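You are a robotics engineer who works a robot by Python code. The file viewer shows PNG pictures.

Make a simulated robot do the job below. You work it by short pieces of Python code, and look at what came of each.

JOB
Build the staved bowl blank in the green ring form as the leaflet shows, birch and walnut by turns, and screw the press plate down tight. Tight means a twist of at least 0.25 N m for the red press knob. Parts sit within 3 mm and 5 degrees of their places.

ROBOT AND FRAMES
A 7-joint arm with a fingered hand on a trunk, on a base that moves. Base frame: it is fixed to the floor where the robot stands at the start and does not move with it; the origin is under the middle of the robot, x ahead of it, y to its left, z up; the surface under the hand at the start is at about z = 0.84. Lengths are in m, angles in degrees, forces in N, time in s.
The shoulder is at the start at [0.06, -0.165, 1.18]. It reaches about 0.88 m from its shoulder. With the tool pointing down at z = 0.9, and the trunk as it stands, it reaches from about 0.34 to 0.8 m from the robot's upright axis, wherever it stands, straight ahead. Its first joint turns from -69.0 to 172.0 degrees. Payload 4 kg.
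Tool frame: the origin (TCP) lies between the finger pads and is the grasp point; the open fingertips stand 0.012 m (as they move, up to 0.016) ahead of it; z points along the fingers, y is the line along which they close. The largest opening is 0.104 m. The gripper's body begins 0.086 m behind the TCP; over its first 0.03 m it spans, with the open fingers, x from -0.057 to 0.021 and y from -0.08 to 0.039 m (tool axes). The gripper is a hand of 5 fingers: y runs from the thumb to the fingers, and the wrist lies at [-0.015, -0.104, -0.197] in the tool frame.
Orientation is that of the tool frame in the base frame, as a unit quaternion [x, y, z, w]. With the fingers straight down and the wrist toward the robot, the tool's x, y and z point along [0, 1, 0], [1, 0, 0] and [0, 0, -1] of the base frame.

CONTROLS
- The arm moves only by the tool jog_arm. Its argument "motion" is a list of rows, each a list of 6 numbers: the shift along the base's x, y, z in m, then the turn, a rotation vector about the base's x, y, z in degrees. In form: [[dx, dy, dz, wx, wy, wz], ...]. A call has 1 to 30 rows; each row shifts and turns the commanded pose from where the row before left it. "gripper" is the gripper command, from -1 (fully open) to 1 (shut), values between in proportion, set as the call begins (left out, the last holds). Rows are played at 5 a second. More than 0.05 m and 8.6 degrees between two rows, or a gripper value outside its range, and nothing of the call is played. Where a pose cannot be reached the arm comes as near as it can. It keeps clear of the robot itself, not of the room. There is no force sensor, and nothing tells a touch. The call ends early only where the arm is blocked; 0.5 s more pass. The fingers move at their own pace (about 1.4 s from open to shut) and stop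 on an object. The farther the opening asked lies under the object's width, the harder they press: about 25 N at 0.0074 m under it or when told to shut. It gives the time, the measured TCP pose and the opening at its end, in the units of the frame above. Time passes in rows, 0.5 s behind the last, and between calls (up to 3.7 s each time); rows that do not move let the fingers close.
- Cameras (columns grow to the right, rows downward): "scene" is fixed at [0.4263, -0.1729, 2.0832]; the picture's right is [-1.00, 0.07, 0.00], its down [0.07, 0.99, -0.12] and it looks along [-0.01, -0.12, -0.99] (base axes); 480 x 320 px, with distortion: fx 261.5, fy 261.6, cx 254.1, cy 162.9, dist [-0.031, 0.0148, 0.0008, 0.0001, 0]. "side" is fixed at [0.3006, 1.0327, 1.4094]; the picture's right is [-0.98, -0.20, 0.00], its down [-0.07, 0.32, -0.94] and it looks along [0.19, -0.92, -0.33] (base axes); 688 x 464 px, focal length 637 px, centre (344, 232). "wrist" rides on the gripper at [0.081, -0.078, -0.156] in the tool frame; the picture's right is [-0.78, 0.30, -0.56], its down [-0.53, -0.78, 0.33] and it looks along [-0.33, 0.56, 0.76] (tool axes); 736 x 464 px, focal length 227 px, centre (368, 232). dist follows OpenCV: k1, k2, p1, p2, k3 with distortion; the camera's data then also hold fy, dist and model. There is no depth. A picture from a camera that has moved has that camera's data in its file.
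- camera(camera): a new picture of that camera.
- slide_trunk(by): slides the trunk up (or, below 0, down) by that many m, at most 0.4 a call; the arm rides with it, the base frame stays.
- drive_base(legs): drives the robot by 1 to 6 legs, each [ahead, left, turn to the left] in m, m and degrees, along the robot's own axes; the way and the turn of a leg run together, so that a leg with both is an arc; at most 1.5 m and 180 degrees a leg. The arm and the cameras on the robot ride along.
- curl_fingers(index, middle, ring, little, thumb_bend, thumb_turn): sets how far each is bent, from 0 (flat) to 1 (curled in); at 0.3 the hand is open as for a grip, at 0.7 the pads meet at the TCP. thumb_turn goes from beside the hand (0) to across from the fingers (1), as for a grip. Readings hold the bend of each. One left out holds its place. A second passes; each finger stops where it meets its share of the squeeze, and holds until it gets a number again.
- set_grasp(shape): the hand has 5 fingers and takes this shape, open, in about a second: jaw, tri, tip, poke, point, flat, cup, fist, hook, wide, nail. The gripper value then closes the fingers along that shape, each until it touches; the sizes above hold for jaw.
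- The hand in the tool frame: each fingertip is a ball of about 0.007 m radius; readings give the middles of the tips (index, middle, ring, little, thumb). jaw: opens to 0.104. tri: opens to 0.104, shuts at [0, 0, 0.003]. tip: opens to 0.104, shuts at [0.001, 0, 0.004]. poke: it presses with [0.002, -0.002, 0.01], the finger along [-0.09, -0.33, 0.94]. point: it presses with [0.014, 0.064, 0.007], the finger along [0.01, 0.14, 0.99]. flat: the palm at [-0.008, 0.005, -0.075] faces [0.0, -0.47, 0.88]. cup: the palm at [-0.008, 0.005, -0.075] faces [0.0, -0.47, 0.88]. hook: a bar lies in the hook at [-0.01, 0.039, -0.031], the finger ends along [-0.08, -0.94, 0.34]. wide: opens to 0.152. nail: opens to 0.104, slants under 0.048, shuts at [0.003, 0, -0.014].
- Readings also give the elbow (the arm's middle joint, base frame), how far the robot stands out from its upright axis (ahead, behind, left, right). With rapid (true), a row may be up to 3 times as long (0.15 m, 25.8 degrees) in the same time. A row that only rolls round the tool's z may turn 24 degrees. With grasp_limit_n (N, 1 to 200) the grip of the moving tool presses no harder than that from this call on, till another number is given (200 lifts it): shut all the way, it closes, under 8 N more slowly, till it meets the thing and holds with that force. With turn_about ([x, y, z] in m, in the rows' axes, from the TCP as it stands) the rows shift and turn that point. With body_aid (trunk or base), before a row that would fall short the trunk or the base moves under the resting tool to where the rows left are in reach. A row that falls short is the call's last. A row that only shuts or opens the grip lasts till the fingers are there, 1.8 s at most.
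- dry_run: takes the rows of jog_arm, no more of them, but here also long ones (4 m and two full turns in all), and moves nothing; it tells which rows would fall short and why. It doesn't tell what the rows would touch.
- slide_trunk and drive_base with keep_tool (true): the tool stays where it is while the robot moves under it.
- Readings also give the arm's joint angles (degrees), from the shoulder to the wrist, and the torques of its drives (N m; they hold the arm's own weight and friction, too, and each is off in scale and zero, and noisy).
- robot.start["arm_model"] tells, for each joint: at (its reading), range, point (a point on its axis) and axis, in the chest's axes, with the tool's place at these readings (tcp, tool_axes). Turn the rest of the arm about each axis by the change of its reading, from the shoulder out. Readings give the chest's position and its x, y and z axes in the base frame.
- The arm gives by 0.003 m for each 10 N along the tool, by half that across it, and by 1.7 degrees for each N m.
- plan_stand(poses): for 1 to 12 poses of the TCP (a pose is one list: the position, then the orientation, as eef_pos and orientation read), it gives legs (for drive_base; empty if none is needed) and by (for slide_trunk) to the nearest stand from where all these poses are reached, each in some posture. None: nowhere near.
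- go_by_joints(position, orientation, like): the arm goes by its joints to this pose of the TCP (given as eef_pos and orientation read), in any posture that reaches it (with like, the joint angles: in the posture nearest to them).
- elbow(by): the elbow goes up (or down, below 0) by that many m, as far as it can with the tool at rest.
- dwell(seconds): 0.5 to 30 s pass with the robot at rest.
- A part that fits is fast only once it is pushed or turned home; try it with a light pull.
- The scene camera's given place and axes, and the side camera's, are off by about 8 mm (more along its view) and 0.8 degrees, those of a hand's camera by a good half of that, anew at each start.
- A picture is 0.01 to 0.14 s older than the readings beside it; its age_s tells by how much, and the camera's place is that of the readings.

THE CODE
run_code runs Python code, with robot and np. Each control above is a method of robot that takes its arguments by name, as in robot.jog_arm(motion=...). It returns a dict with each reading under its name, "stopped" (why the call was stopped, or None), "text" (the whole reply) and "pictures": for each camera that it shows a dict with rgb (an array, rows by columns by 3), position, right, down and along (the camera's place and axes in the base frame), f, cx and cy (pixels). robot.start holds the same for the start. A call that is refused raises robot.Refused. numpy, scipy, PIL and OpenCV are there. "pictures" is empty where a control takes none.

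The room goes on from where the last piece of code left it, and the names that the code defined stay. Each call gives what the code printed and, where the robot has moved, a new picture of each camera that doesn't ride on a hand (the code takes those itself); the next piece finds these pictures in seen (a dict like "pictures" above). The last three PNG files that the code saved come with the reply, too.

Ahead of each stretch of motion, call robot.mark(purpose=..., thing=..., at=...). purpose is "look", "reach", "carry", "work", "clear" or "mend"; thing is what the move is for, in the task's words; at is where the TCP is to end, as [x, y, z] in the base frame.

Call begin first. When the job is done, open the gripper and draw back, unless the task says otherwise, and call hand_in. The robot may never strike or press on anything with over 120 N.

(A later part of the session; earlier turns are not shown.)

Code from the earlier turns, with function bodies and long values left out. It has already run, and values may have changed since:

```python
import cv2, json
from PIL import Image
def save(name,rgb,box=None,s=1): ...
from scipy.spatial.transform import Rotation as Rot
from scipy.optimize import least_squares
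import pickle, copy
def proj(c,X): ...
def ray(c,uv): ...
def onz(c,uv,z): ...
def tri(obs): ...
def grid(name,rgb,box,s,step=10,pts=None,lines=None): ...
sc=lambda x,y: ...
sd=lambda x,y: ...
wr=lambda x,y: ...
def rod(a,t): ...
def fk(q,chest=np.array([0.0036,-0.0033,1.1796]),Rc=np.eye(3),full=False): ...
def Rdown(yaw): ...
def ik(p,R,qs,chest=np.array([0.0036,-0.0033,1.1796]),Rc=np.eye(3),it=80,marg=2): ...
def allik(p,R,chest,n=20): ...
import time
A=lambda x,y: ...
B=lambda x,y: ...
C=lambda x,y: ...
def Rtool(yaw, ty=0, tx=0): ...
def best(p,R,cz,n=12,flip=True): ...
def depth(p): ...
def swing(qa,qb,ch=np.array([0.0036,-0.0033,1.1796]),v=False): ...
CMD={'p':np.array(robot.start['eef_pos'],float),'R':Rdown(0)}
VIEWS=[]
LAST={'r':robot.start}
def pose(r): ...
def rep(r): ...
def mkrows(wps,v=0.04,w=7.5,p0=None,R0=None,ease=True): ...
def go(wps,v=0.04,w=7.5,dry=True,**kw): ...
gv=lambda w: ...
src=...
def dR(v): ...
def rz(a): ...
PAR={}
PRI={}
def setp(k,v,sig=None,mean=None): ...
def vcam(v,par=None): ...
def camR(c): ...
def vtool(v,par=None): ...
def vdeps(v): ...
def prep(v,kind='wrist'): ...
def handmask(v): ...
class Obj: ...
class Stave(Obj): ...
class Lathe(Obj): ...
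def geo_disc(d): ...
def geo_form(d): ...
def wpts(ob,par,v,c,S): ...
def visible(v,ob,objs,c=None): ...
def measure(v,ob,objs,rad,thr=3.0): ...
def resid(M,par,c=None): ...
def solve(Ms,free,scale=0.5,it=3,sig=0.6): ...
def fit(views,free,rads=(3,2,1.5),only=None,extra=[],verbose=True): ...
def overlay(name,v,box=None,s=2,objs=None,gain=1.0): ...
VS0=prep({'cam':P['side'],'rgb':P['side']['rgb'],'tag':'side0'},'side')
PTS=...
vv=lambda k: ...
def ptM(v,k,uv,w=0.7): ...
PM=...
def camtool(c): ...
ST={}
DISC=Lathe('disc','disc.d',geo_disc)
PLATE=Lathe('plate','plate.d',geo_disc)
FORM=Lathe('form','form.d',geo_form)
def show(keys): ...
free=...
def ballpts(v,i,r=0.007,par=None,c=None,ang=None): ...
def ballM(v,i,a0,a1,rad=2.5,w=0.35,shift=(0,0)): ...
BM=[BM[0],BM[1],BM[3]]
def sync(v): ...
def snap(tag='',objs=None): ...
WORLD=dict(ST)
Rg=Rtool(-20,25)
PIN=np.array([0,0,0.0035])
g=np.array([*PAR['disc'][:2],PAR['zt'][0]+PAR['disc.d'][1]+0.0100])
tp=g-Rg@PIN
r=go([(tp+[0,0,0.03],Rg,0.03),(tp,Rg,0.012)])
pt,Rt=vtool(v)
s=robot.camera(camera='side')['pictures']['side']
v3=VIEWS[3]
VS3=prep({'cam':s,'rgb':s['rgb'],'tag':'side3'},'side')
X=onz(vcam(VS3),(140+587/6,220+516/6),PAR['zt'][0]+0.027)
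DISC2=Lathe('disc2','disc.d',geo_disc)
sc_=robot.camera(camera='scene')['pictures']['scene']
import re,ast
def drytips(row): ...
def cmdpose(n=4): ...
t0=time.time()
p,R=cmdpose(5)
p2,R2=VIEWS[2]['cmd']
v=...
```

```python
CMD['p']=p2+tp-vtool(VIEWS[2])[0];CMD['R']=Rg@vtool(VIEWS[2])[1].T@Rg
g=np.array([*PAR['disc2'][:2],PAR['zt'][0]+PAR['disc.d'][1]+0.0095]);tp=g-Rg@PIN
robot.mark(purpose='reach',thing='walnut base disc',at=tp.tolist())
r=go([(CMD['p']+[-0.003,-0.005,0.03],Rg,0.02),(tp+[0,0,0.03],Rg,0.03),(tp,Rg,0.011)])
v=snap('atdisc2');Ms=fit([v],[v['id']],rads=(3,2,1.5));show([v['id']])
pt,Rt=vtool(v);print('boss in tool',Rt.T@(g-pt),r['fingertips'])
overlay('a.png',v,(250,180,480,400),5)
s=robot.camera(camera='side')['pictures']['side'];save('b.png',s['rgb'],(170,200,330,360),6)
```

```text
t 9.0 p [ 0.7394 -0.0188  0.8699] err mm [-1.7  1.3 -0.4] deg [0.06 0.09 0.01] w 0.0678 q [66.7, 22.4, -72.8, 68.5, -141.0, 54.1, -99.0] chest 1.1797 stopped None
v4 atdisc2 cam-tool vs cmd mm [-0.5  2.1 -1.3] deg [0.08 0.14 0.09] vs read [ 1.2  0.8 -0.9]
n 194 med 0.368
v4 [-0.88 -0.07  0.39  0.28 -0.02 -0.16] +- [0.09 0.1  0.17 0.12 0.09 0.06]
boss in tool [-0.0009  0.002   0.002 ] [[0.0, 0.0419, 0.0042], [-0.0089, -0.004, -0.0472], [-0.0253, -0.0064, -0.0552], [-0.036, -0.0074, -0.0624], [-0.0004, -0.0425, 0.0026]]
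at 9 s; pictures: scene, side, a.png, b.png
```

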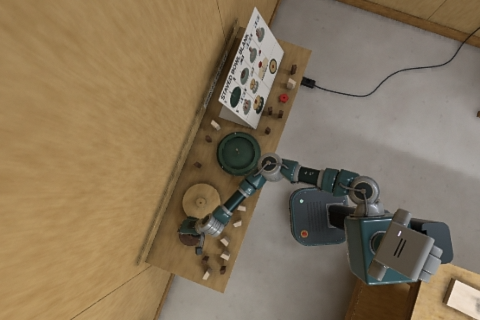

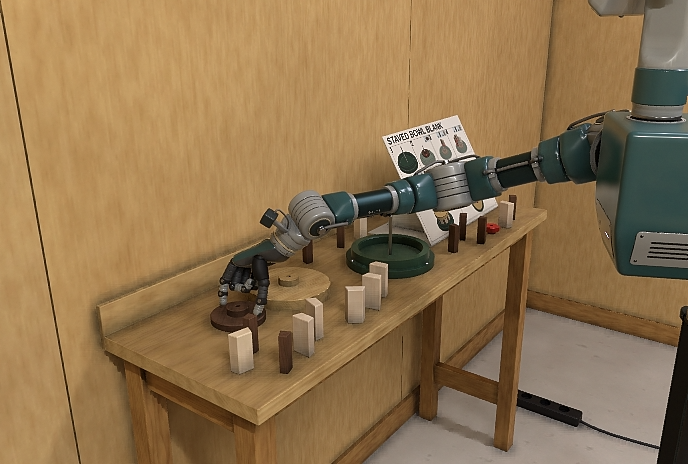

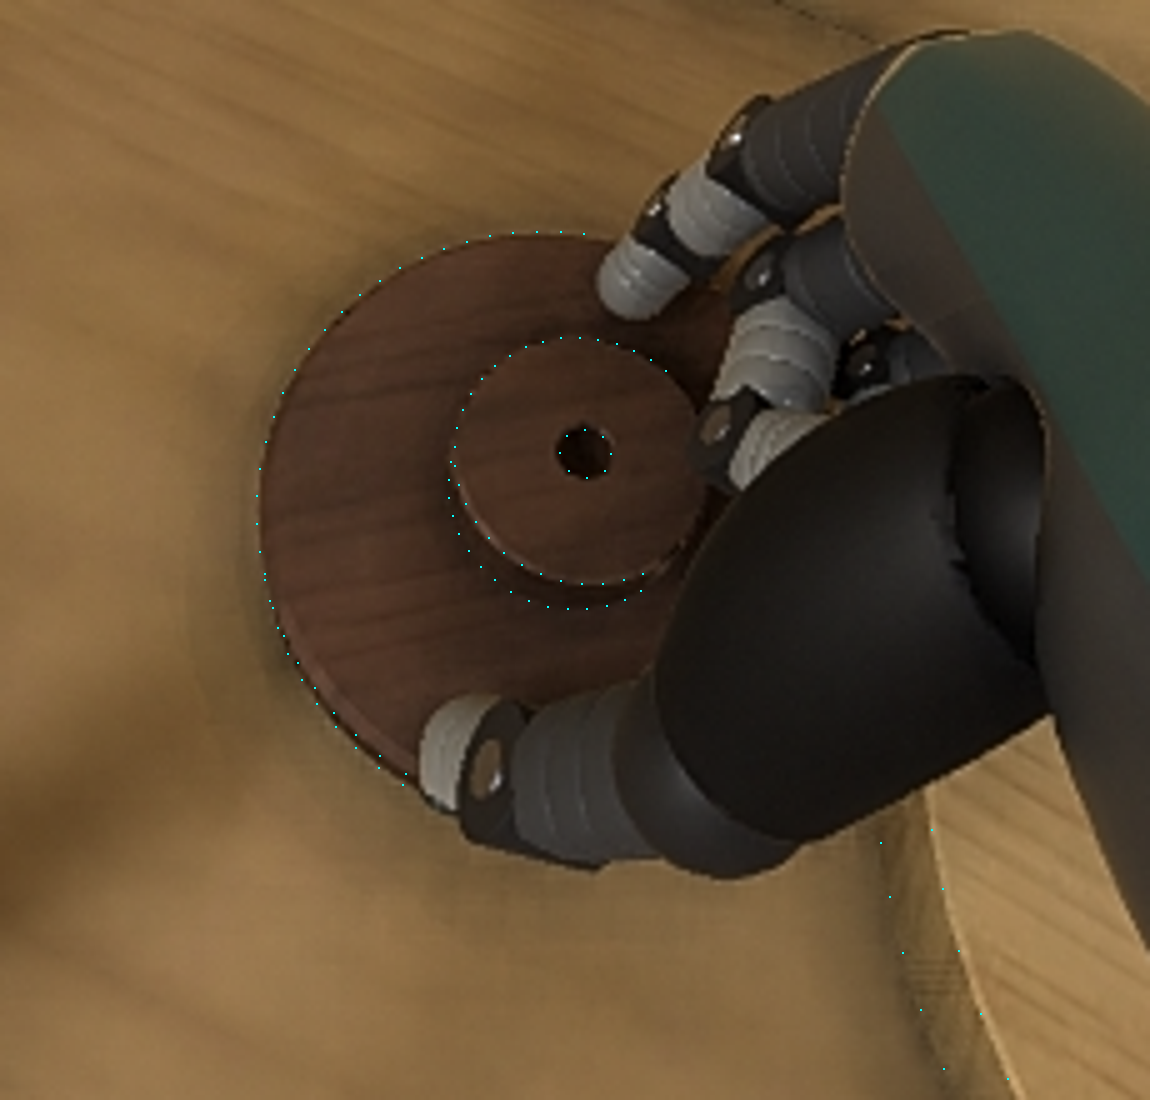

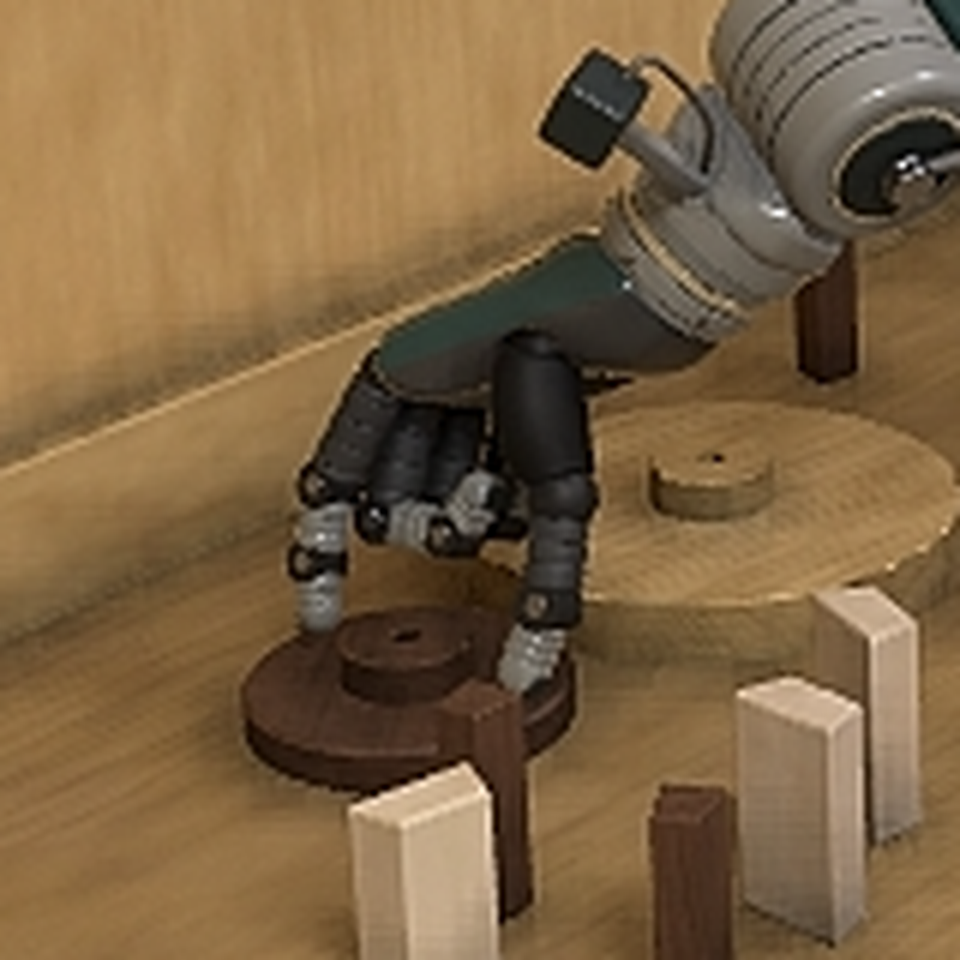

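```python
VS4=prep({'cam':s,'rgb':s['rgb'],'tag':'side4'},'side')
free=['he','side','scene','zt','H','B.d','W.d','disc','disc2','disc.d','plate','plate.d','form','form.d','tipr']+list(ST)+list(PTS)+[x['id'] for x in VIEWS]
Ms=fit(VIEWS+[VS0],free,rads=(2,1.5,1.5),extra=PM+BM);show(['he','v0','v1','v2','v3','v4','zt','disc2','disc.d','form','form.d'])
v=VIEWS[4];g=np.array([*PAR['disc2'][:2],PAR['zt'][0]+PAR['disc.d'][1]]);pt,Rt=vtool(v);print('pinch - disc top centre',pt+Rt@PIN-g,'tool',Rt.T@(pt+Rt@PIN-g-[0,0,0.0095]))
ims=[]
for vw,vs in [(VIEWS[3],VS3),(VIEWS[4],VS4)]:
    u=np.r_[ballpts(vw,0,0.007,c=vcam(vs)),ballpts(vw,4,0.008,c=vcam(vs))];cx,cy=u.mean(0).astype(int)
    ims.append(np.array(grid('a.png',vs['rgb'],(cx-35,cy-22,cx+35,cy+18),16,pts=u)))
Image.fromarray(np.vstack(ims)).save('a.png')
```

```text
n 2807 med 0.166
he [-0.62  1.63 -0.92  0.06  0.25  0.61] +- [1.29 1.66 2.22 0.09 0.09 0.15]
v0 [-0.37  0.03  0.22 -0.09 -0.03  0.18] +- [0.67 0.66 0.61 0.1  0.1  0.08]
v1 [ 0.75 -0.55 -0.49 -0.08 -0.1  -0.03] +- [0.43 0.44 0.43 0.09 0.09 0.08]
v2 [ 0.55  0.15 -0.18 -0.02  0.12  0.03] +- [0.46 0.46 0.44 0.11 0.11 0.09]
v3 [-0.2   0.81  0.13  0.    0.03 -0.04] +- [0.47 0.5  0.57 0.14 0.14 0.11]
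v4 [-0.86 -0.38  0.29  0.27  0.02 -0.13] +- [0.41 0.43 0.47 0.13 0.12 0.09]
zt [844.23] +- [2.77]
disc2 [741.94 -18.96   0.  ] +- [1.68 0.93 1.15]
disc.d [53.25 12.36 21.63 14.67  4.43] +- [0.15 0.26 0.09 0.24 0.16]
form [ 495.93 -372.45    0.  ] +- [1.92 1.64 1.15]
form.d [ 16.18 104.56  17.25  91.59  76.68  37.38   3.72 137.  ] +- [0.48 0.28 0.39 0.25 0.24 0.33 0.14 4.  ]
pinch - disc top centre [-0.0017  0.002   0.0095] tool [ 0.0012 -0.0023  0.0006]
at 9 s; pictures: a.png
```

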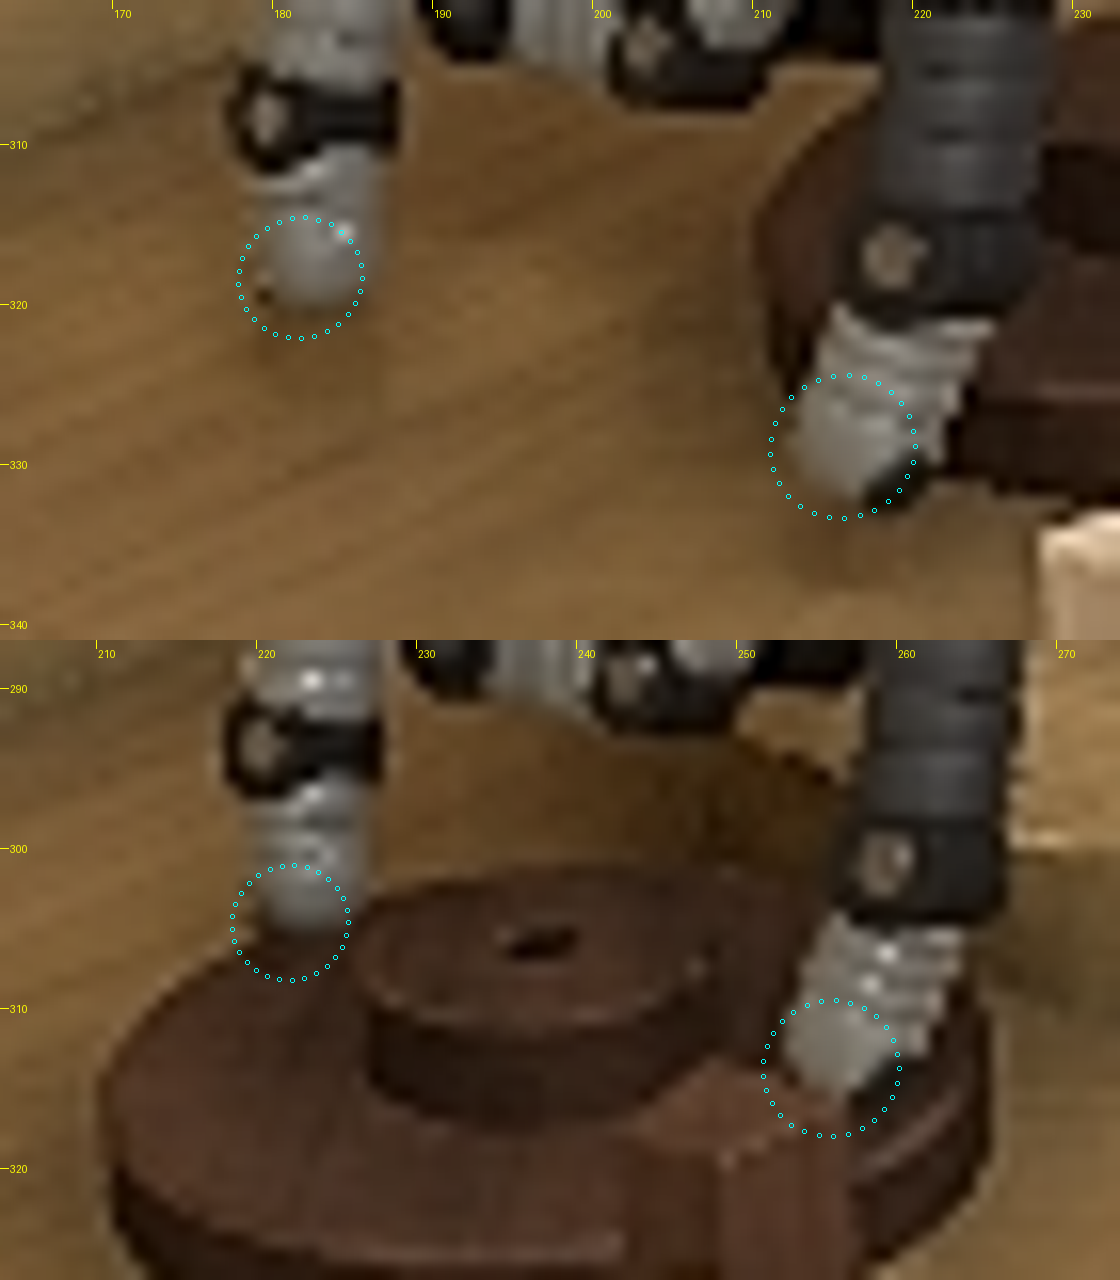

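```python
def tipside(vw,vs,i,uv,w=1.5):
    def fn(par,c):
        pt,Rt=vtool(vw,par);return proj(c,pt+Rt@vw['tips'][i])[0]-np.array(uv)
    return dict(v=vs,deps=[vw['id']],w=np.ones(2)*w,fn=fn)
TS=[tipside(VIEWS[3],VS3,0,(182.8,316.5)),tipside(VIEWS[4],VS4,0,(223.1,302.0)),tipside(VIEWS[3],VS3,4,(216.9,327.8)),tipside(VIEWS[4],VS4,4,(256.6,311.3))]
solve([M for M in Ms if 'fn' not in M]+PM+TS+BM[:2],free,scale=2,it=4)
BM=[ballM(VIEWS[1],0,85,200,rad=2),ballM(VIEWS[2],0,45,205,rad=2),ballM(VIEWS[2],4,170,265,rad=3),ballM(VIEWS[1],4,180,225,rad=2)]
Ms=fit(VIEWS+[VS0,VS3],free,rads=(2,1.5,1.5),extra=PM+BM+TS);show(['he','v0','v1','v2','v3','v4','zt','disc2','disc.d','form','form.d','tipr'])
print([np.round(M['r'],1) for M in BM+TS])
v=VIEWS[4];g=np.array([*PAR['disc2'][:2],PAR['zt'][0]+PAR['disc.d'][1]]);pt,Rt=vtool(v);print('pinch - disc top centre',pt+Rt@PIN-g,'tool',Rt.T@(pt+Rt@PIN-g-[0,0,0.0095]))
```

```text
n 3534 med 0.176
he [-2.62  3.78  3.23  0.05  0.27  0.46] +- [0.65 0.71 0.67 0.09 0.09 0.13]
v0 [-0.52  0.04  0.24 -0.12 -0.05  0.14] +- [0.66 0.65 0.6  0.09 0.1  0.08]
v1 [ 0.84 -0.57 -0.36 -0.09 -0.08 -0.06] +- [0.43 0.43 0.42 0.09 0.09 0.08]
v2 [ 0.56  0.08 -0.11 -0.06  0.08 -0.02] +- [0.46 0.46 0.44 0.11 0.1  0.08]
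v3 [-0.25  0.91 -0.31  0.    0.01 -0.01] +- [0.47 0.49 0.55 0.14 0.14 0.09]
v4 [-0.81 -0.38  0.6   0.33  0.03 -0.03] +- [0.41 0.41 0.46 0.12 0.11 0.08]
zt [839.28] +- [0.84]
disc2 [744.6  -19.63  -0.  ] +- [0.68 0.68 1.15]
disc.d [53.39 12.34 21.72 14.69  4.43] +- [0.13 0.24 0.09 0.22 0.16]
form [ 498.74 -374.55   -0.  ] +- [1.   1.08 1.15]
form.d [ 16.25 104.8   17.24  91.8   76.86  37.33   3.72 137.01] +- [0.42 0.24 0.31 0.22 0.22 0.27 0.14 4.  ]
tipr [7.08 8.05] +- [0.34 0.34]
[array([ 0.6, -0.7, -1.2, -1.5, -1. , -1.3, -0.9, -0.6, -0.4,  0.2]), array([-0.1, -0.1,  0.9,  0.1, -0.5, -0.4, -0.5, -0.4,  0.2,  0.7]), array([-2. , -1.9, -1.3, -0.8, -0.5,  0.1,  0.8,  1.1,  1.7,  2.7]), array([ 0.2,  0.1, -0.1, -0.4, -0.4, -0.3,  0. , -0.2,  0.1,  0. ]), array([-0.1,  0. ]), array([-0.1,  0.6]), array([-0.3, -0.8]), array([0.3, 0.3])]
pinch - disc top centre [-0.0043  0.0027  0.0148] tool [ 0.0032 -0.005  -0.0043]
at 9 s; pictures: none, as the robot has not moved
```

```python
d=g+[0,0,0.009]-(pt+Rt@PIN)
r=go([(CMD['p']+d,None,0.005)])
v=snap('atdisc3');Ms=fit([v],[v['id']],rads=(3,2,1.5));pt,Rt=vtool(v);print('pinch - disc top centre',pt+Rt@PIN-g)
def grip(val,n=1,**kw):
    r=robot.jog_arm(motion=[[0,0,0,0,0,0]]*n,gripper=val,**kw);rep(r);print(r['fingertips'][0],r['fingertips'][4]);return r
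e=pt+Rt@PIN-g-[0,0,0.009]
if np.abs(e).max()<0.0025:
    r=grip(1,grasp_limit_n=15)
    v=snap('discgrip');overlay('a.png',v,(250,180,480,400),5)
    s=robot.camera(camera='side')['pictures']['side'];save('b.png',s['rgb'],(170,200,330,360),6)
```

```text
t 9.9 p [ 0.742  -0.0211  0.8663] err mm [-3.5  1.7  1.8] deg [ 0.17  0.17 -0.06] w 0.0689 q [66.6, 22.0, -72.8, 66.7, -140.5, 53.0, -100.1] chest 1.1798 stopped None
v5 atdisc3 cam-tool vs cmd mm [-0.9  0.2  1.3] deg [0.2  0.08 0.03] vs read [ 2.5 -1.5 -0.5]
n 182 med 0.255
pinch - disc top centre [-0.0007 -0.0005  0.0096]
t 10.6 p [ 0.7443 -0.0209  0.8672] err mm [-1.2  1.9  2.7] deg [ 0.14  0.01 -0.1 ] w 0.0566 q [66.7, 22.0, -72.8, 66.6, -140.5, 52.9, -100.1] chest 1.1798 stopped None
[0.0004, 0.033, 0.0045] [0.0013, -0.0393, 0.0034]
v6 discgrip cam-tool vs cmd mm [0.2 0.7 1.7] deg [0.2  0.04 0.03] vs read [ 1.3 -1.2 -1. ]
at 11 s; pictures: scene, side, a.png, b.png
```

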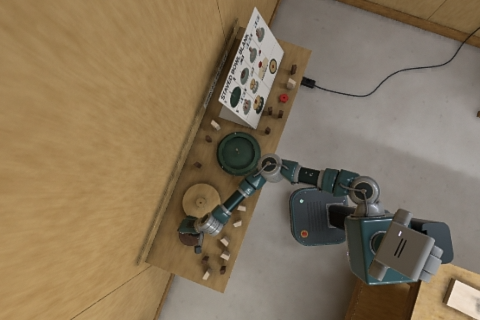

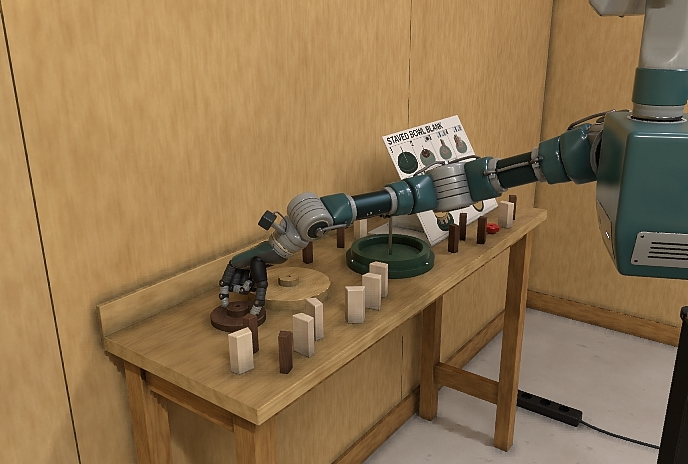

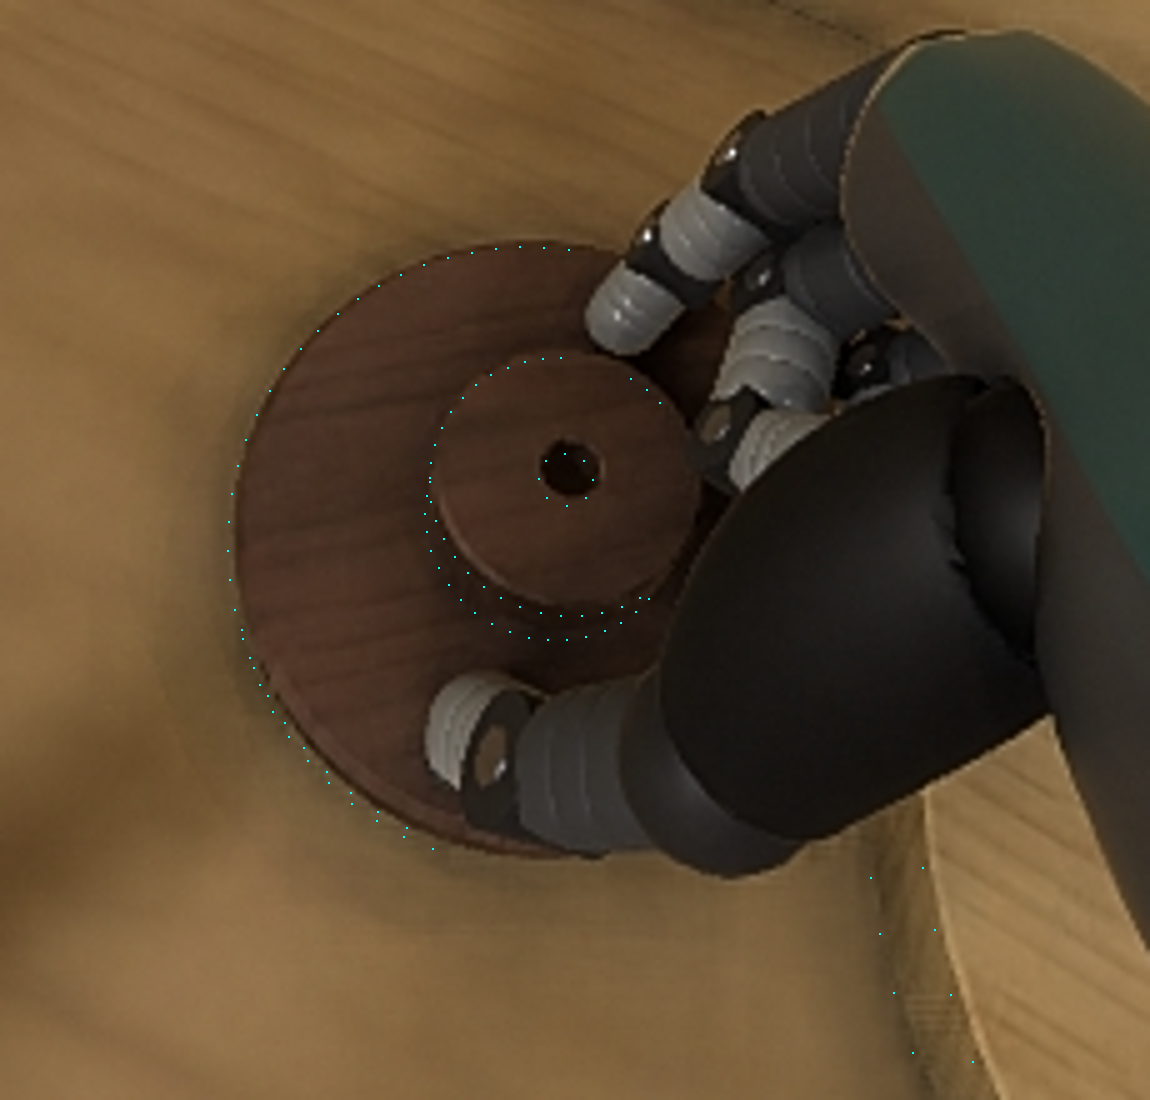

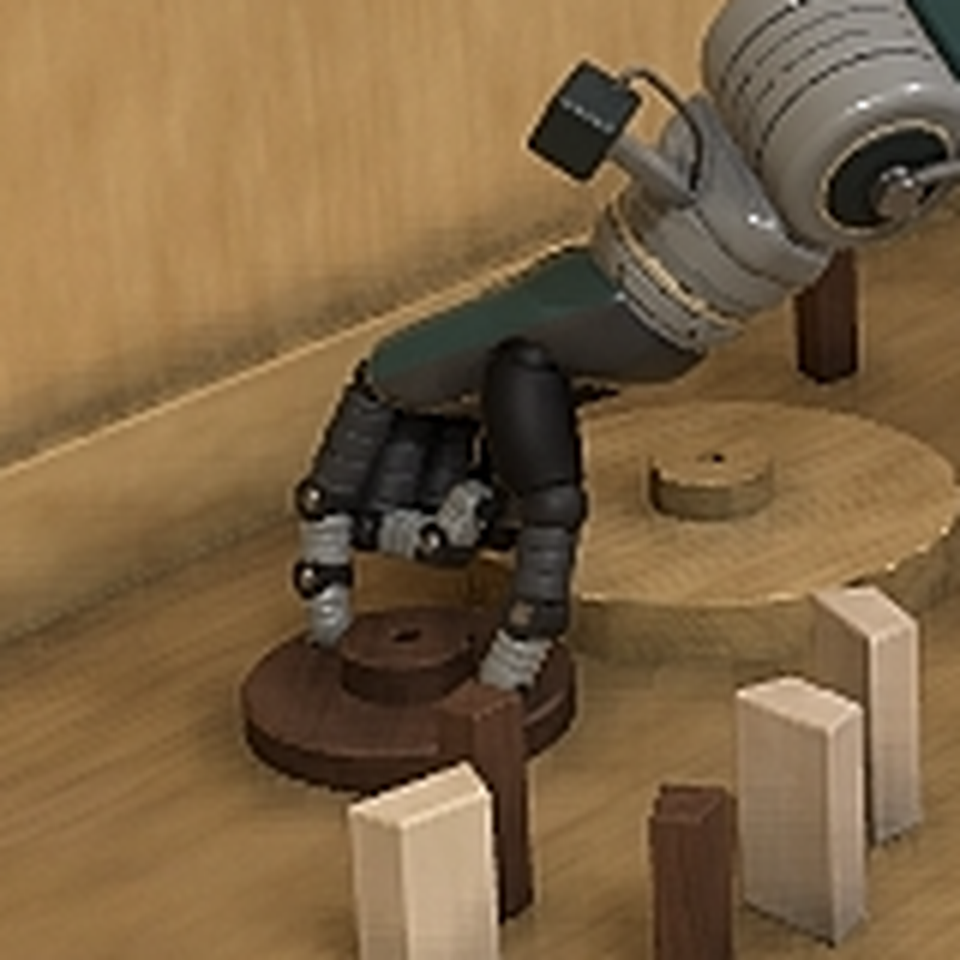

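```python
print(LAST['r']['text'])
c=robot.camera(camera='wrist')['pictures']['wrist'];save('a.png',c['rgb'],(250,180,480,400),5)
print(robot.dry_run(motion=[[0,0,0,0,0,0]])['text'])
```

```text
t: 10.6
eef_pos: [0.7443, -0.0209, 0.8672]
orientation: [0.8, 0.559, 0.178, -0.125]
gripper_width: 0.0566
shape: tip
bend: [0.5, 0.93, 0.95, 0.96, 0.46, 1.0]
fingertips: [[0.0004, 0.033, 0.0045], [-0.0089, -0.004, -0.0472], [-0.0253, -0.0064, -0.0552], [-0.036, -0.0074, -0.0624], [0.0013, -0.0393, 0.0034]]
joint angles: [66.7, 22.0, -72.8, 66.6, -140.5, 52.9, -100.1]
joint torques: [17.67, 0.92, 3.76, 1.22, -0.46, -0.19, -0.15]
elbow: [0.3577, -0.2758, 1.0552]
joints allow a turn about the tool's z of: [60.0, -30.0]
trunk travel left (down, up): [-0.675, 0.235]
robot x, y, heading: [0.0015, 0.002, -0.3]
stands out: [0.794, 0.24, 0.24, 0.354]
chest position: [0.0029, -0.002, 1.1798]
chest axes: [[1.0, 0.0, -0.0028], [0.0, 1.0, 0.0018], [0.0028, -0.0018, 1.0]]
every row is in reach
fingertips at the last pose, as now bent (base frame): [[0.776, -0.031, 0.862], [0.731, -0.046, 0.904], [0.722, -0.062, 0.904], [0.716, -0.074, 0.906], [0.708, -0.006, 0.863]]
at 11 s; pictures: scene, side, a.png
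```

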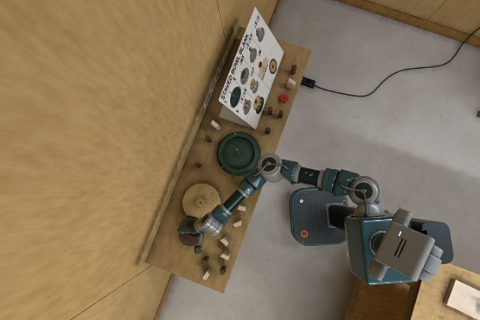

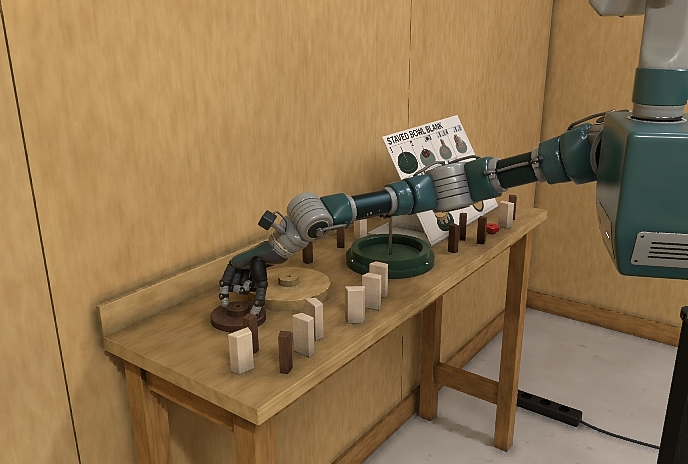

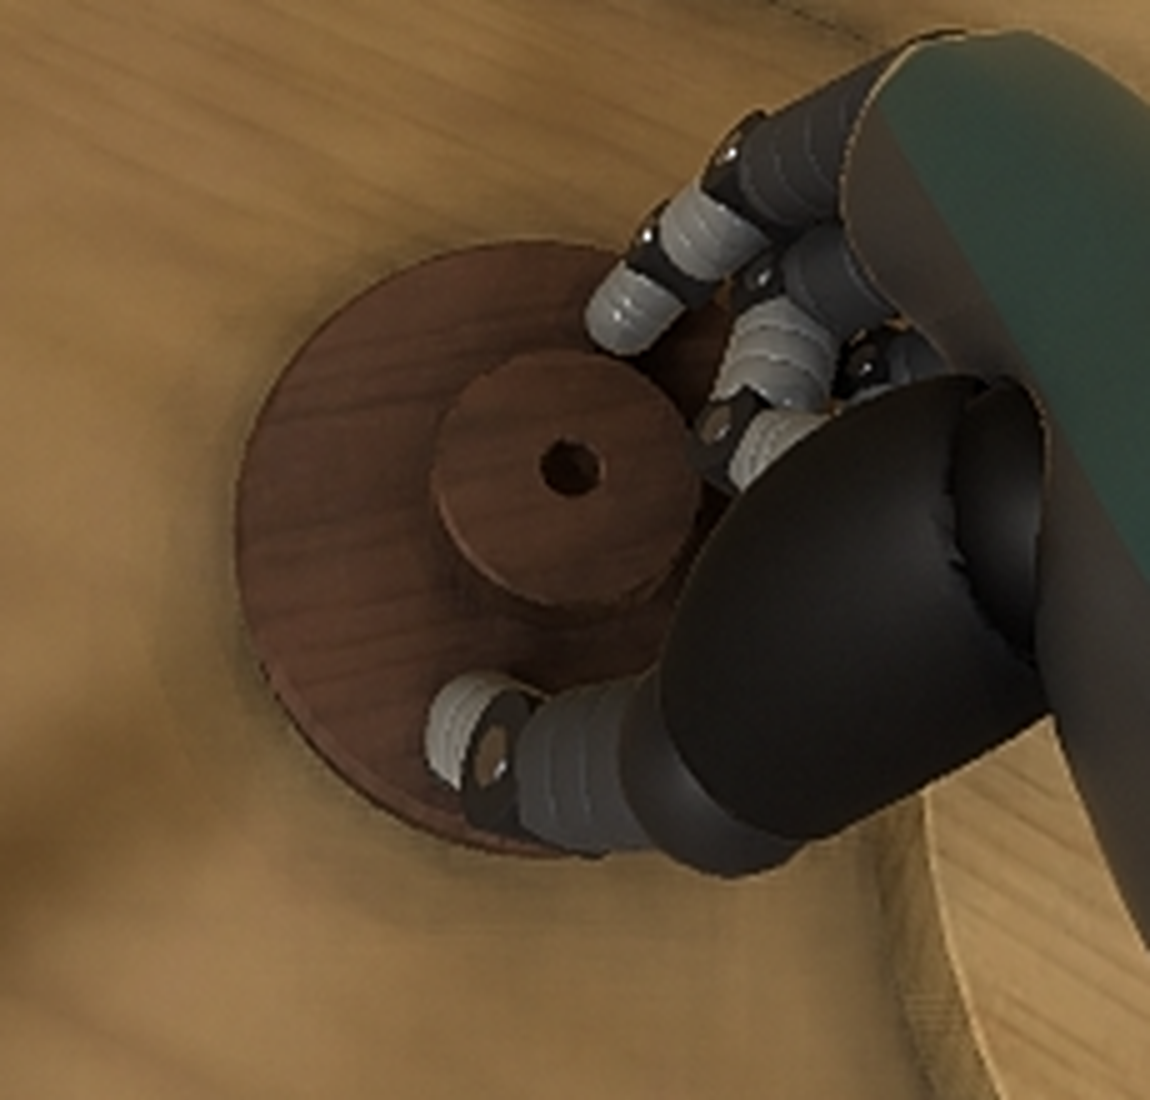

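```python
robot.mark(purpose='reach',thing='walnut base disc',at=(CMD['p']+[0,0,0.003]).tolist())
rows=[[0,0,0.003,0,0,0]]+[[0]*6]*3
r=robot.jog_arm(motion=rows,gripper=1,grasp_limit_n=15);CMD['p']=CMD['p']+[0,0,0.003];rep(r);print(r['fingertips'])
v=snap('discgrip2');overlay('a.png',v,(250,180,480,400),5)
s=robot.camera(camera='side')['pictures']['side'];save('b.png',s['rgb'],(190,260,290,340),10)
```

```text
t 11.9 p [ 0.7427 -0.0224  0.8672] err mm [-2.8  0.4 -0.3] deg [0.06 0.09 0.01] w 0.0404 q [66.8, 22.1, -72.8, 67.0, -140.5, 53.2, -100.0] chest 1.18 stopped None
[[0.0002, 0.0283, 0.0042], [-0.0089, -0.004, -0.0472], [-0.0253, -0.0064, -0.0552], [-0.036, -0.0074, -0.0624], [0.001, -0.0265, 0.0037]]
v7 discgrip2 cam-tool vs cmd mm [-2.   0.8 -0.5] deg [0.14 0.24 0.09] vs read [ 0.7  0.4 -0.2]
at 12 s; pictures: scene, side, a.png, b.png
```

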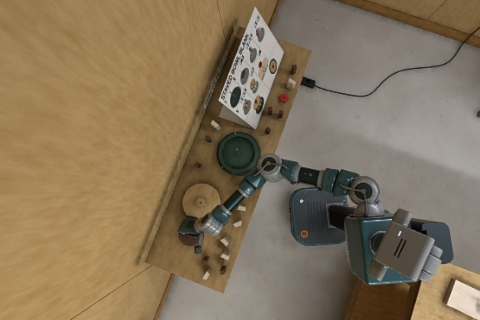

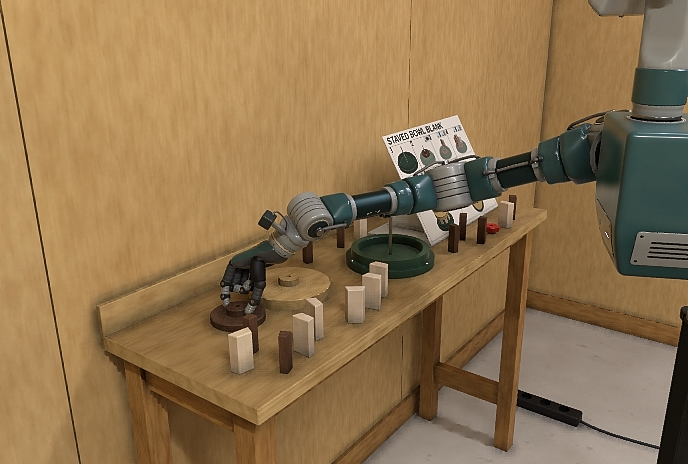

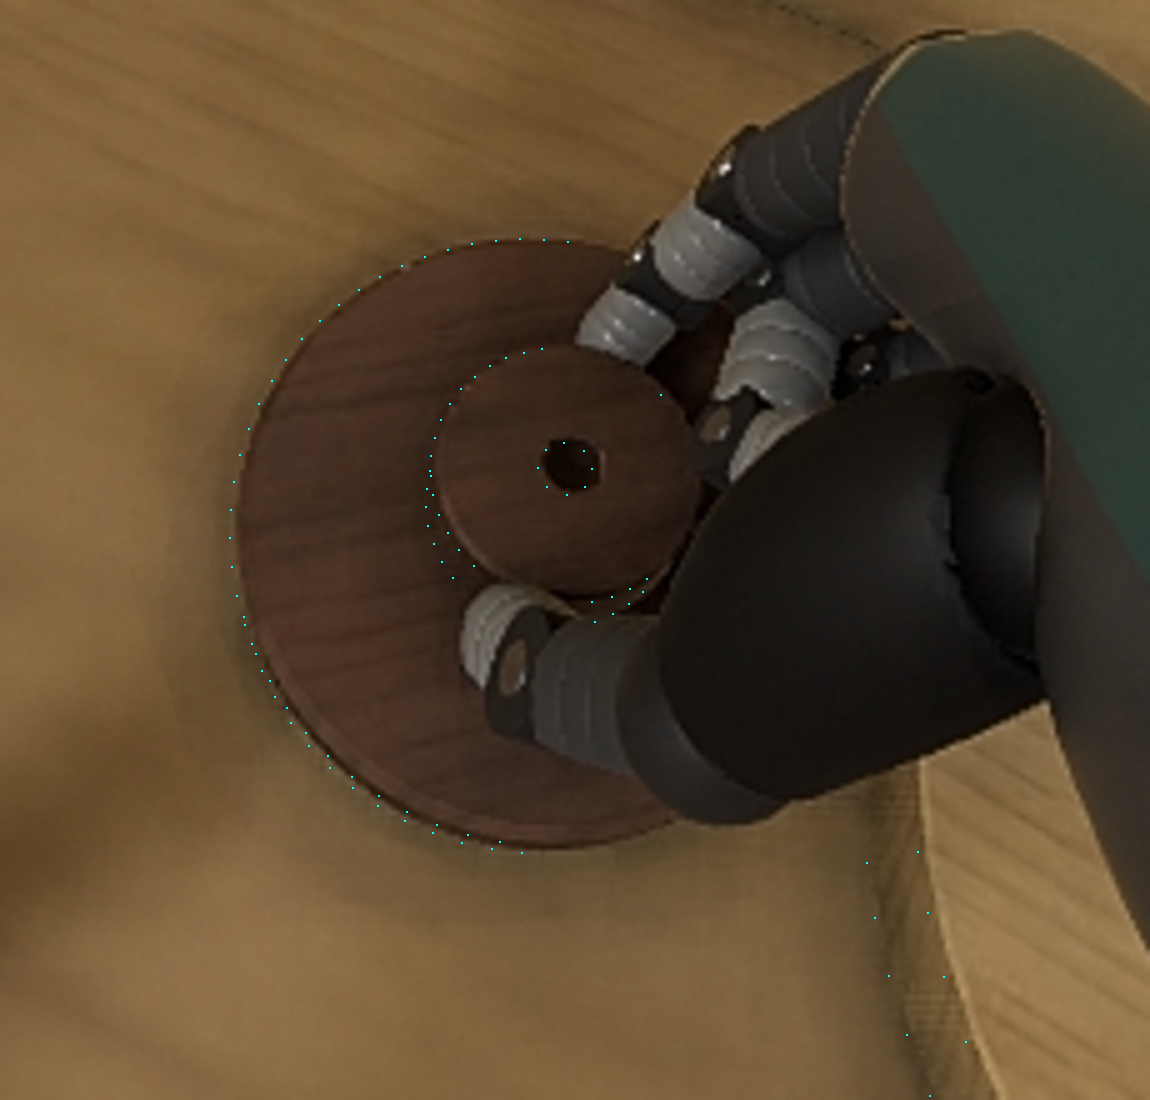

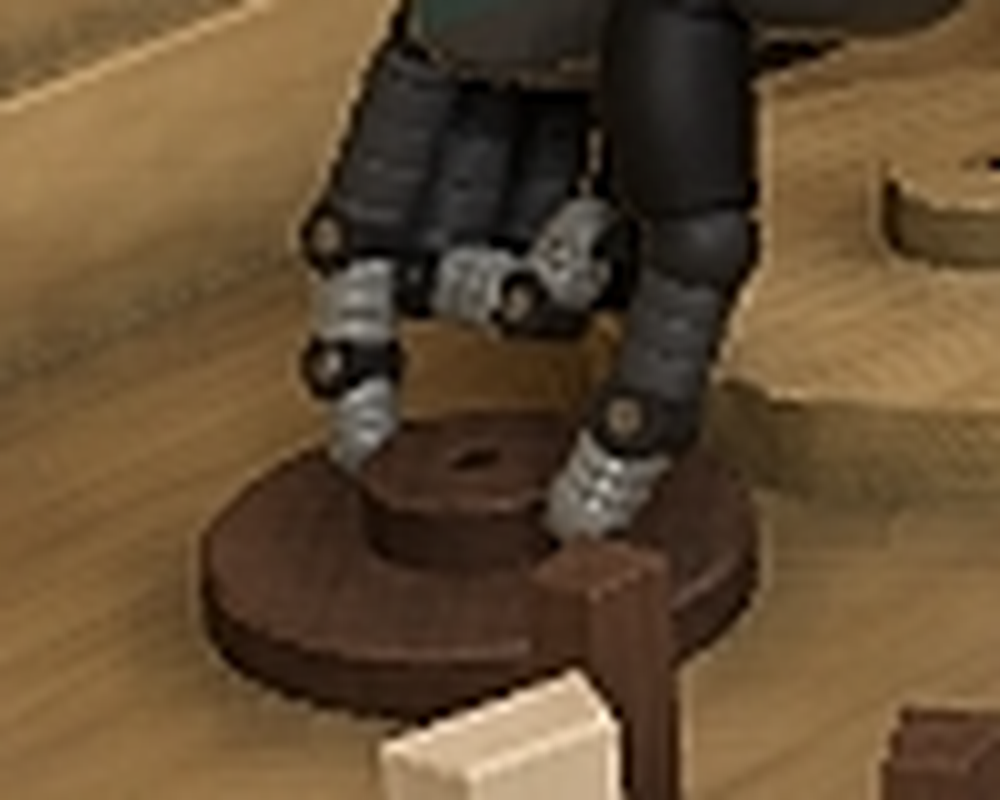

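```python
v7=VIEWS[7]
robot.mark(purpose='carry',thing='walnut base disc',at=[0.499,-0.375,0.885])
r=go([(CMD['p']+[0,0,0.012],None,0.006),(CMD['p']+[-0.005,-0.01,0.06],None,0.024)])
def inhand(ob,key,v):
    p,R=ob.frame(PAR,v);pt,Rt=vtool(v)
    o=copy.copy(ob);o.key=key;o.mode='hand';o.Rref=Rt.T@R
    setp(key,np.r_[Rt.T@(p-pt),0,0,0],[0.005]*3+[np.radians(5)]*3);return o
fit([v7],['v7'],rads=(3,2,1.5))
DH=inhand(DISC2,'disc.h',v7);del WORLD['disc']
v=snap('disclift',list(WORLD.values())+[DH])
Ms=fit([v],[v['id'],'disc.h'],rads=(4,3,2,1.5));show([v['id'],'disc.h']);print(PRI['disc.h'][0])
p,R=DH.frame(PAR,v);print(p,R[:,2])
overlay('a.png',v,(250,180,480,400),5)
s=robot.camera(camera='side')['pictures']['side'];save('b.png',s['rgb'],(170,200,330,360),6)
```

```text
t 13.4 p [ 0.7395 -0.0314  0.9283] err mm [-1.   1.4  0.8] deg [0.06 0.09 0.01] w 0.0361 q [71.4, 25.2, -71.4, 72.7, -136.4, 59.4, -101.1] chest 1.1799 stopped None
n 192 med 0.514
v8 disclift cam-tool vs cmd mm [ 0.4  2.6 -0. ] deg [0.07 0.12 0.06] vs read [ 1.3  1.3 -0.8]
n 290 med 0.205
v8 [-1.14 -0.67  0.58 -0.12 -0.06 -0.02] +- [0.13 0.2  0.19 0.08 0.09 0.04]
disc.h [-10.74   0.17  25.04   0.62  -1.08   0.33] +- [0.15 0.19 0.65 2.19 0.52 4.51]
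[-0.0096  0.0006  0.0249  0.      0.      0.    ]
[ 0.7401 -0.0301  0.9008] [0.0144 0.0164 0.9998]
at 13 s; pictures: scene, side, a.png, b.png
```

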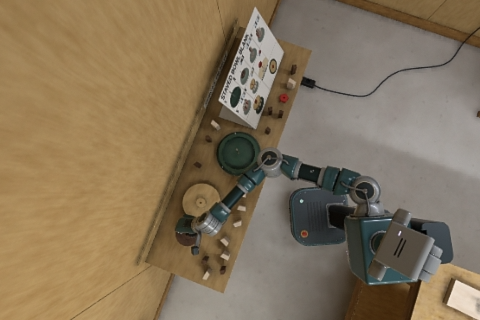

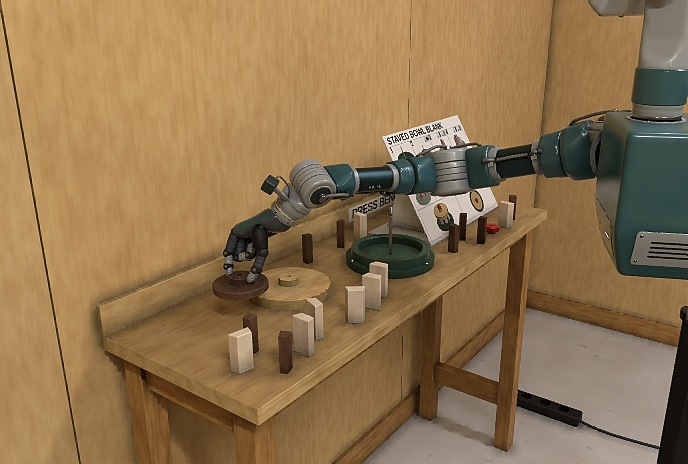

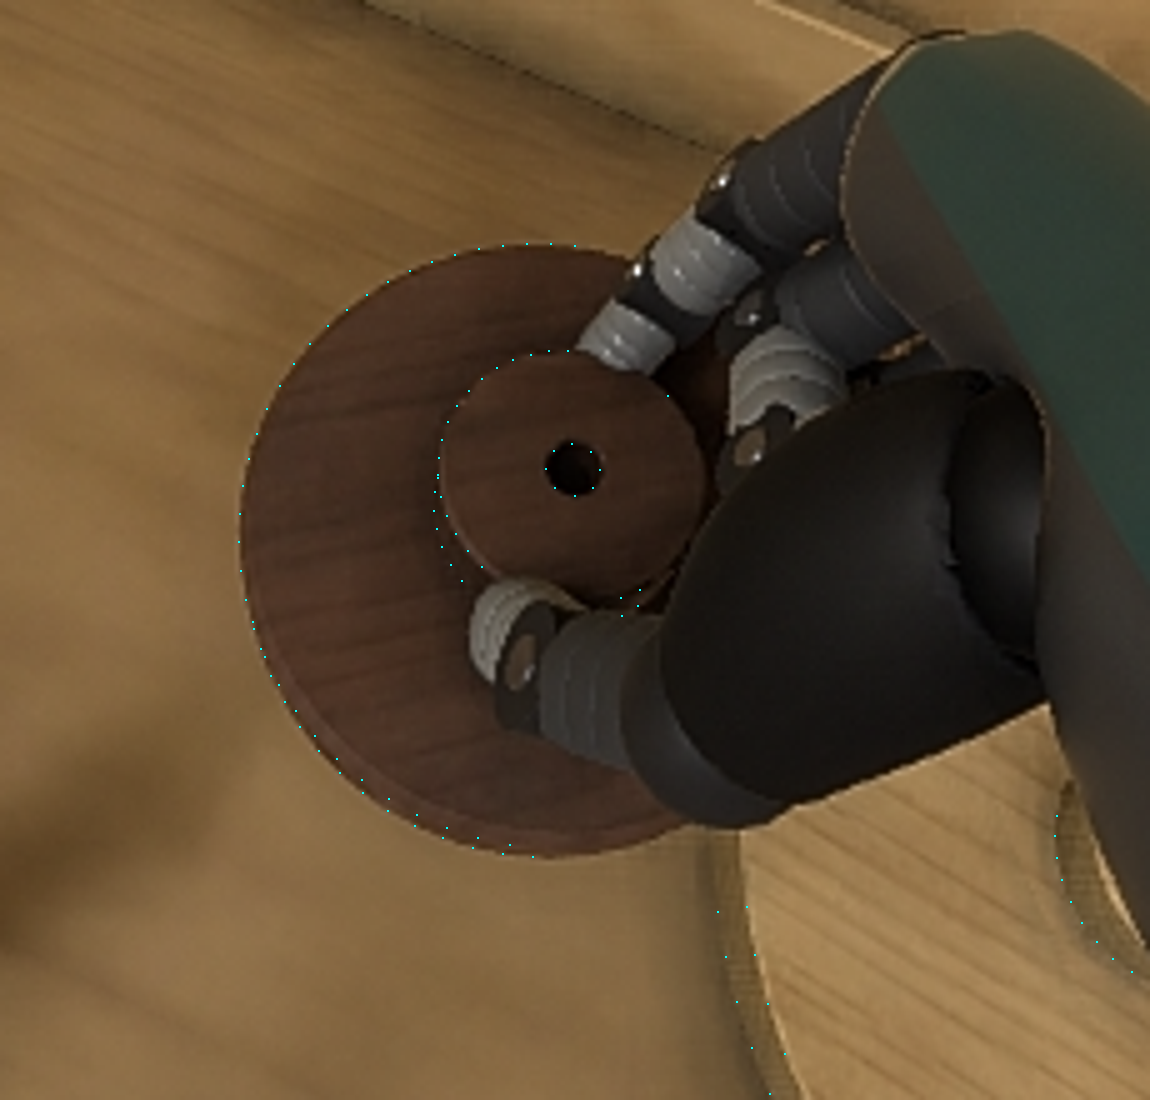

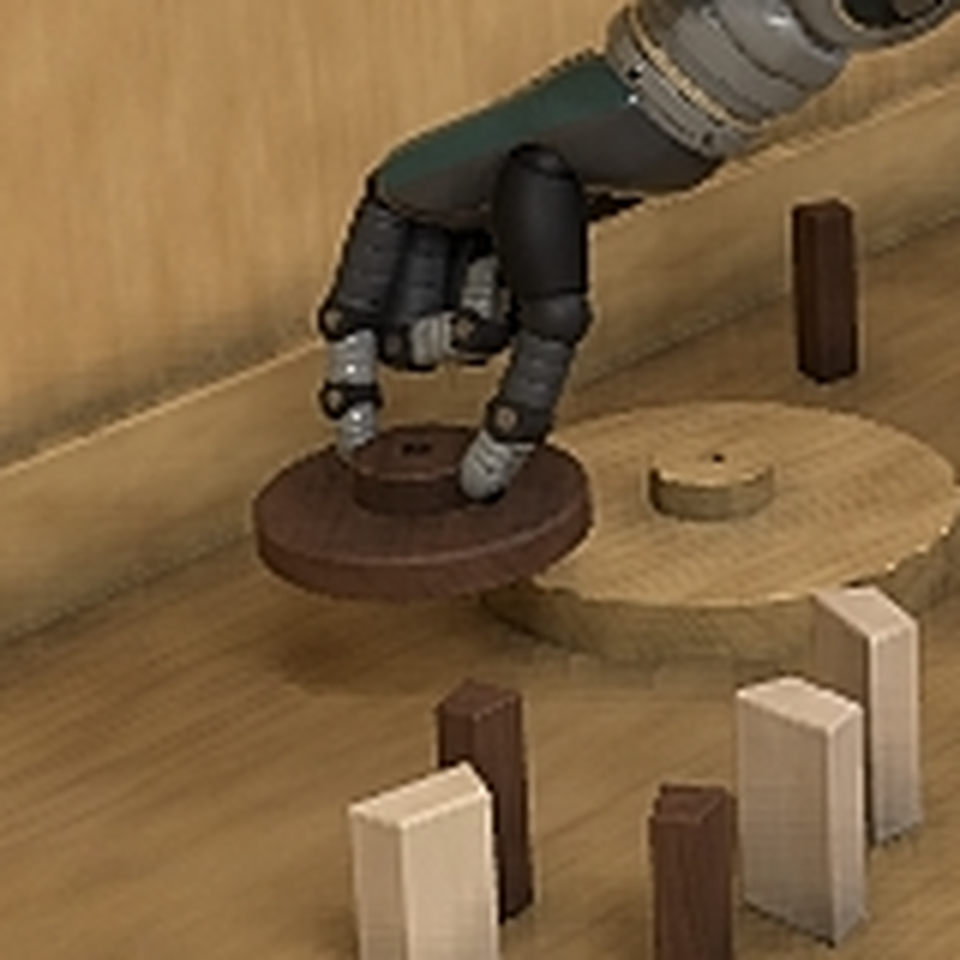

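```python
src=src.replace("ks=[k for k in dict.fromkeys(vdeps(M['v'])+(M['deps'] if 'fn' in M else M['ob'].deps())) if k in idx]",
 "ks=[k for k in dict.fromkeys(vdeps(M['v'])+(M['deps'] if 'fn' in M else M['ob'].deps()+([M['v']['id']] if M['ob'].mode=='hand' else []))) if k in idx]")
i0=src.index('def solve(');i1=src.index('SD={}');exec(src[i0:i1])
def sidesnap(v,s=None,mask=True):
    s=robot.camera(camera='side')['pictures']['side'] if s is None else s
    vs=prep({'cam':s,'rgb':s['rgb'],'tag':'side'},'side');vs['tool']=v['tool'];vs['id']=v['id'];vs['objs']=v['objs']
    c=vcam(vs);pt,Rt=vtool(v)
    def cap(a,b,r0,r1):
        for t in np.linspace(0,1,16):
            X=a*(1-t)+b*t;u=proj(c,X)[0];cv2.circle(vs['mask'],(int(u[0]),int(u[1])),int(np.ceil((r0+(r1-r0)*t)*c['f']/((X-c['position'])@c['R'][:,2]))),1,-1)
    T=lambda x:pt+Rt@np.array(x)
    cap(T(v['tips'][0]),T([0.008,0.04,-0.045]),0.009,0.014);cap(T([0.008,0.04,-0.045]),T([0.0,0.025,-0.09]),0.014,0.016)
    cap(T(v['tips'][4]),T([0.005,-0.05,-0.06]),0.011,0.018);cap(T([-0.02,0.01,-0.06]),T([-0.015,-0.104,-0.197]),0.04,0.06)
    pts=fk(np.array(v['q']),np.array(LAST['r']['chest position']),full=True)[2]
    for a,b in [(6,5),(5,3),(3,1)]: cap(pts[a],pts[b],0.065,0.07)
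    return vs
VS8=sidesnap(v,s);Ms=fit([v,VS8],[v['id'],'disc.h'],rads=(3,2,1.5));show(['disc.h']);p,R=DH.frame(PAR,v);print(p,R[:,2])
F=PAR['form'][:2]
h=least_squares(lambda z:proj(vcam(VS0),[F[0],F[1],z[0]])[0]-[391.2,206.7],[0.98]);print('rod top',h.x,h.fun,h.x-PAR['zt'])
ZROD=h.x[0];PAR['form.d'][7]=ZROD-PAR['zt'][0];PRI['form.d'][0][7]=PAR['form.d'][7]
off=CMD['p']-p
tp=np.array([F[0],F[1],ZROD+0.012])+off;print(tp)
r=go([(np.array([0.70,-0.10,0.99]),None,0.04),(np.array([0.58,-0.27,tp[2]+0.01]),None,0.04),(tp+[0.008,0.01,0.003],None,0.035),(tp,None,0.007)])
v=snap('dischover',list(WORLD.values())+[DH]);vs=sidesnap(v)
overlay('a.png',v,None,2,gain=1.3);overlay('b.png',vs,(320,140,460,290),7)
```

```text
n 1079 med 0.186
disc.h [-10.78   0.24  25.29   0.62  -0.97   0.29] +- [0.11 0.12 0.31 2.17 0.34 4.51]
[ 0.7402 -0.03    0.9006] [0.0135 0.0147 0.9998]
rod top [0.9751] [-0.2738 -0.0052] [0.1358]
[ 0.499  -0.3773  1.0141]
t 17.6 p [ 0.4984 -0.3755  1.015 ] err mm [-0.6  1.8  0.9] deg [0.06 0.09 0.01] w 0.0361 q [60.3, 95.0, -60.2, 112.1, -95.9, 46.2, -130.5] chest 1.1785 stopped None
v9 dischover cam-tool vs cmd mm [-0.3  1.5  0.7] deg [ 0.13  0.06 -0.05] vs read [ 0.3 -0.3 -0.2]
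at 18 s; pictures: scene, side, a.png, b.png
```

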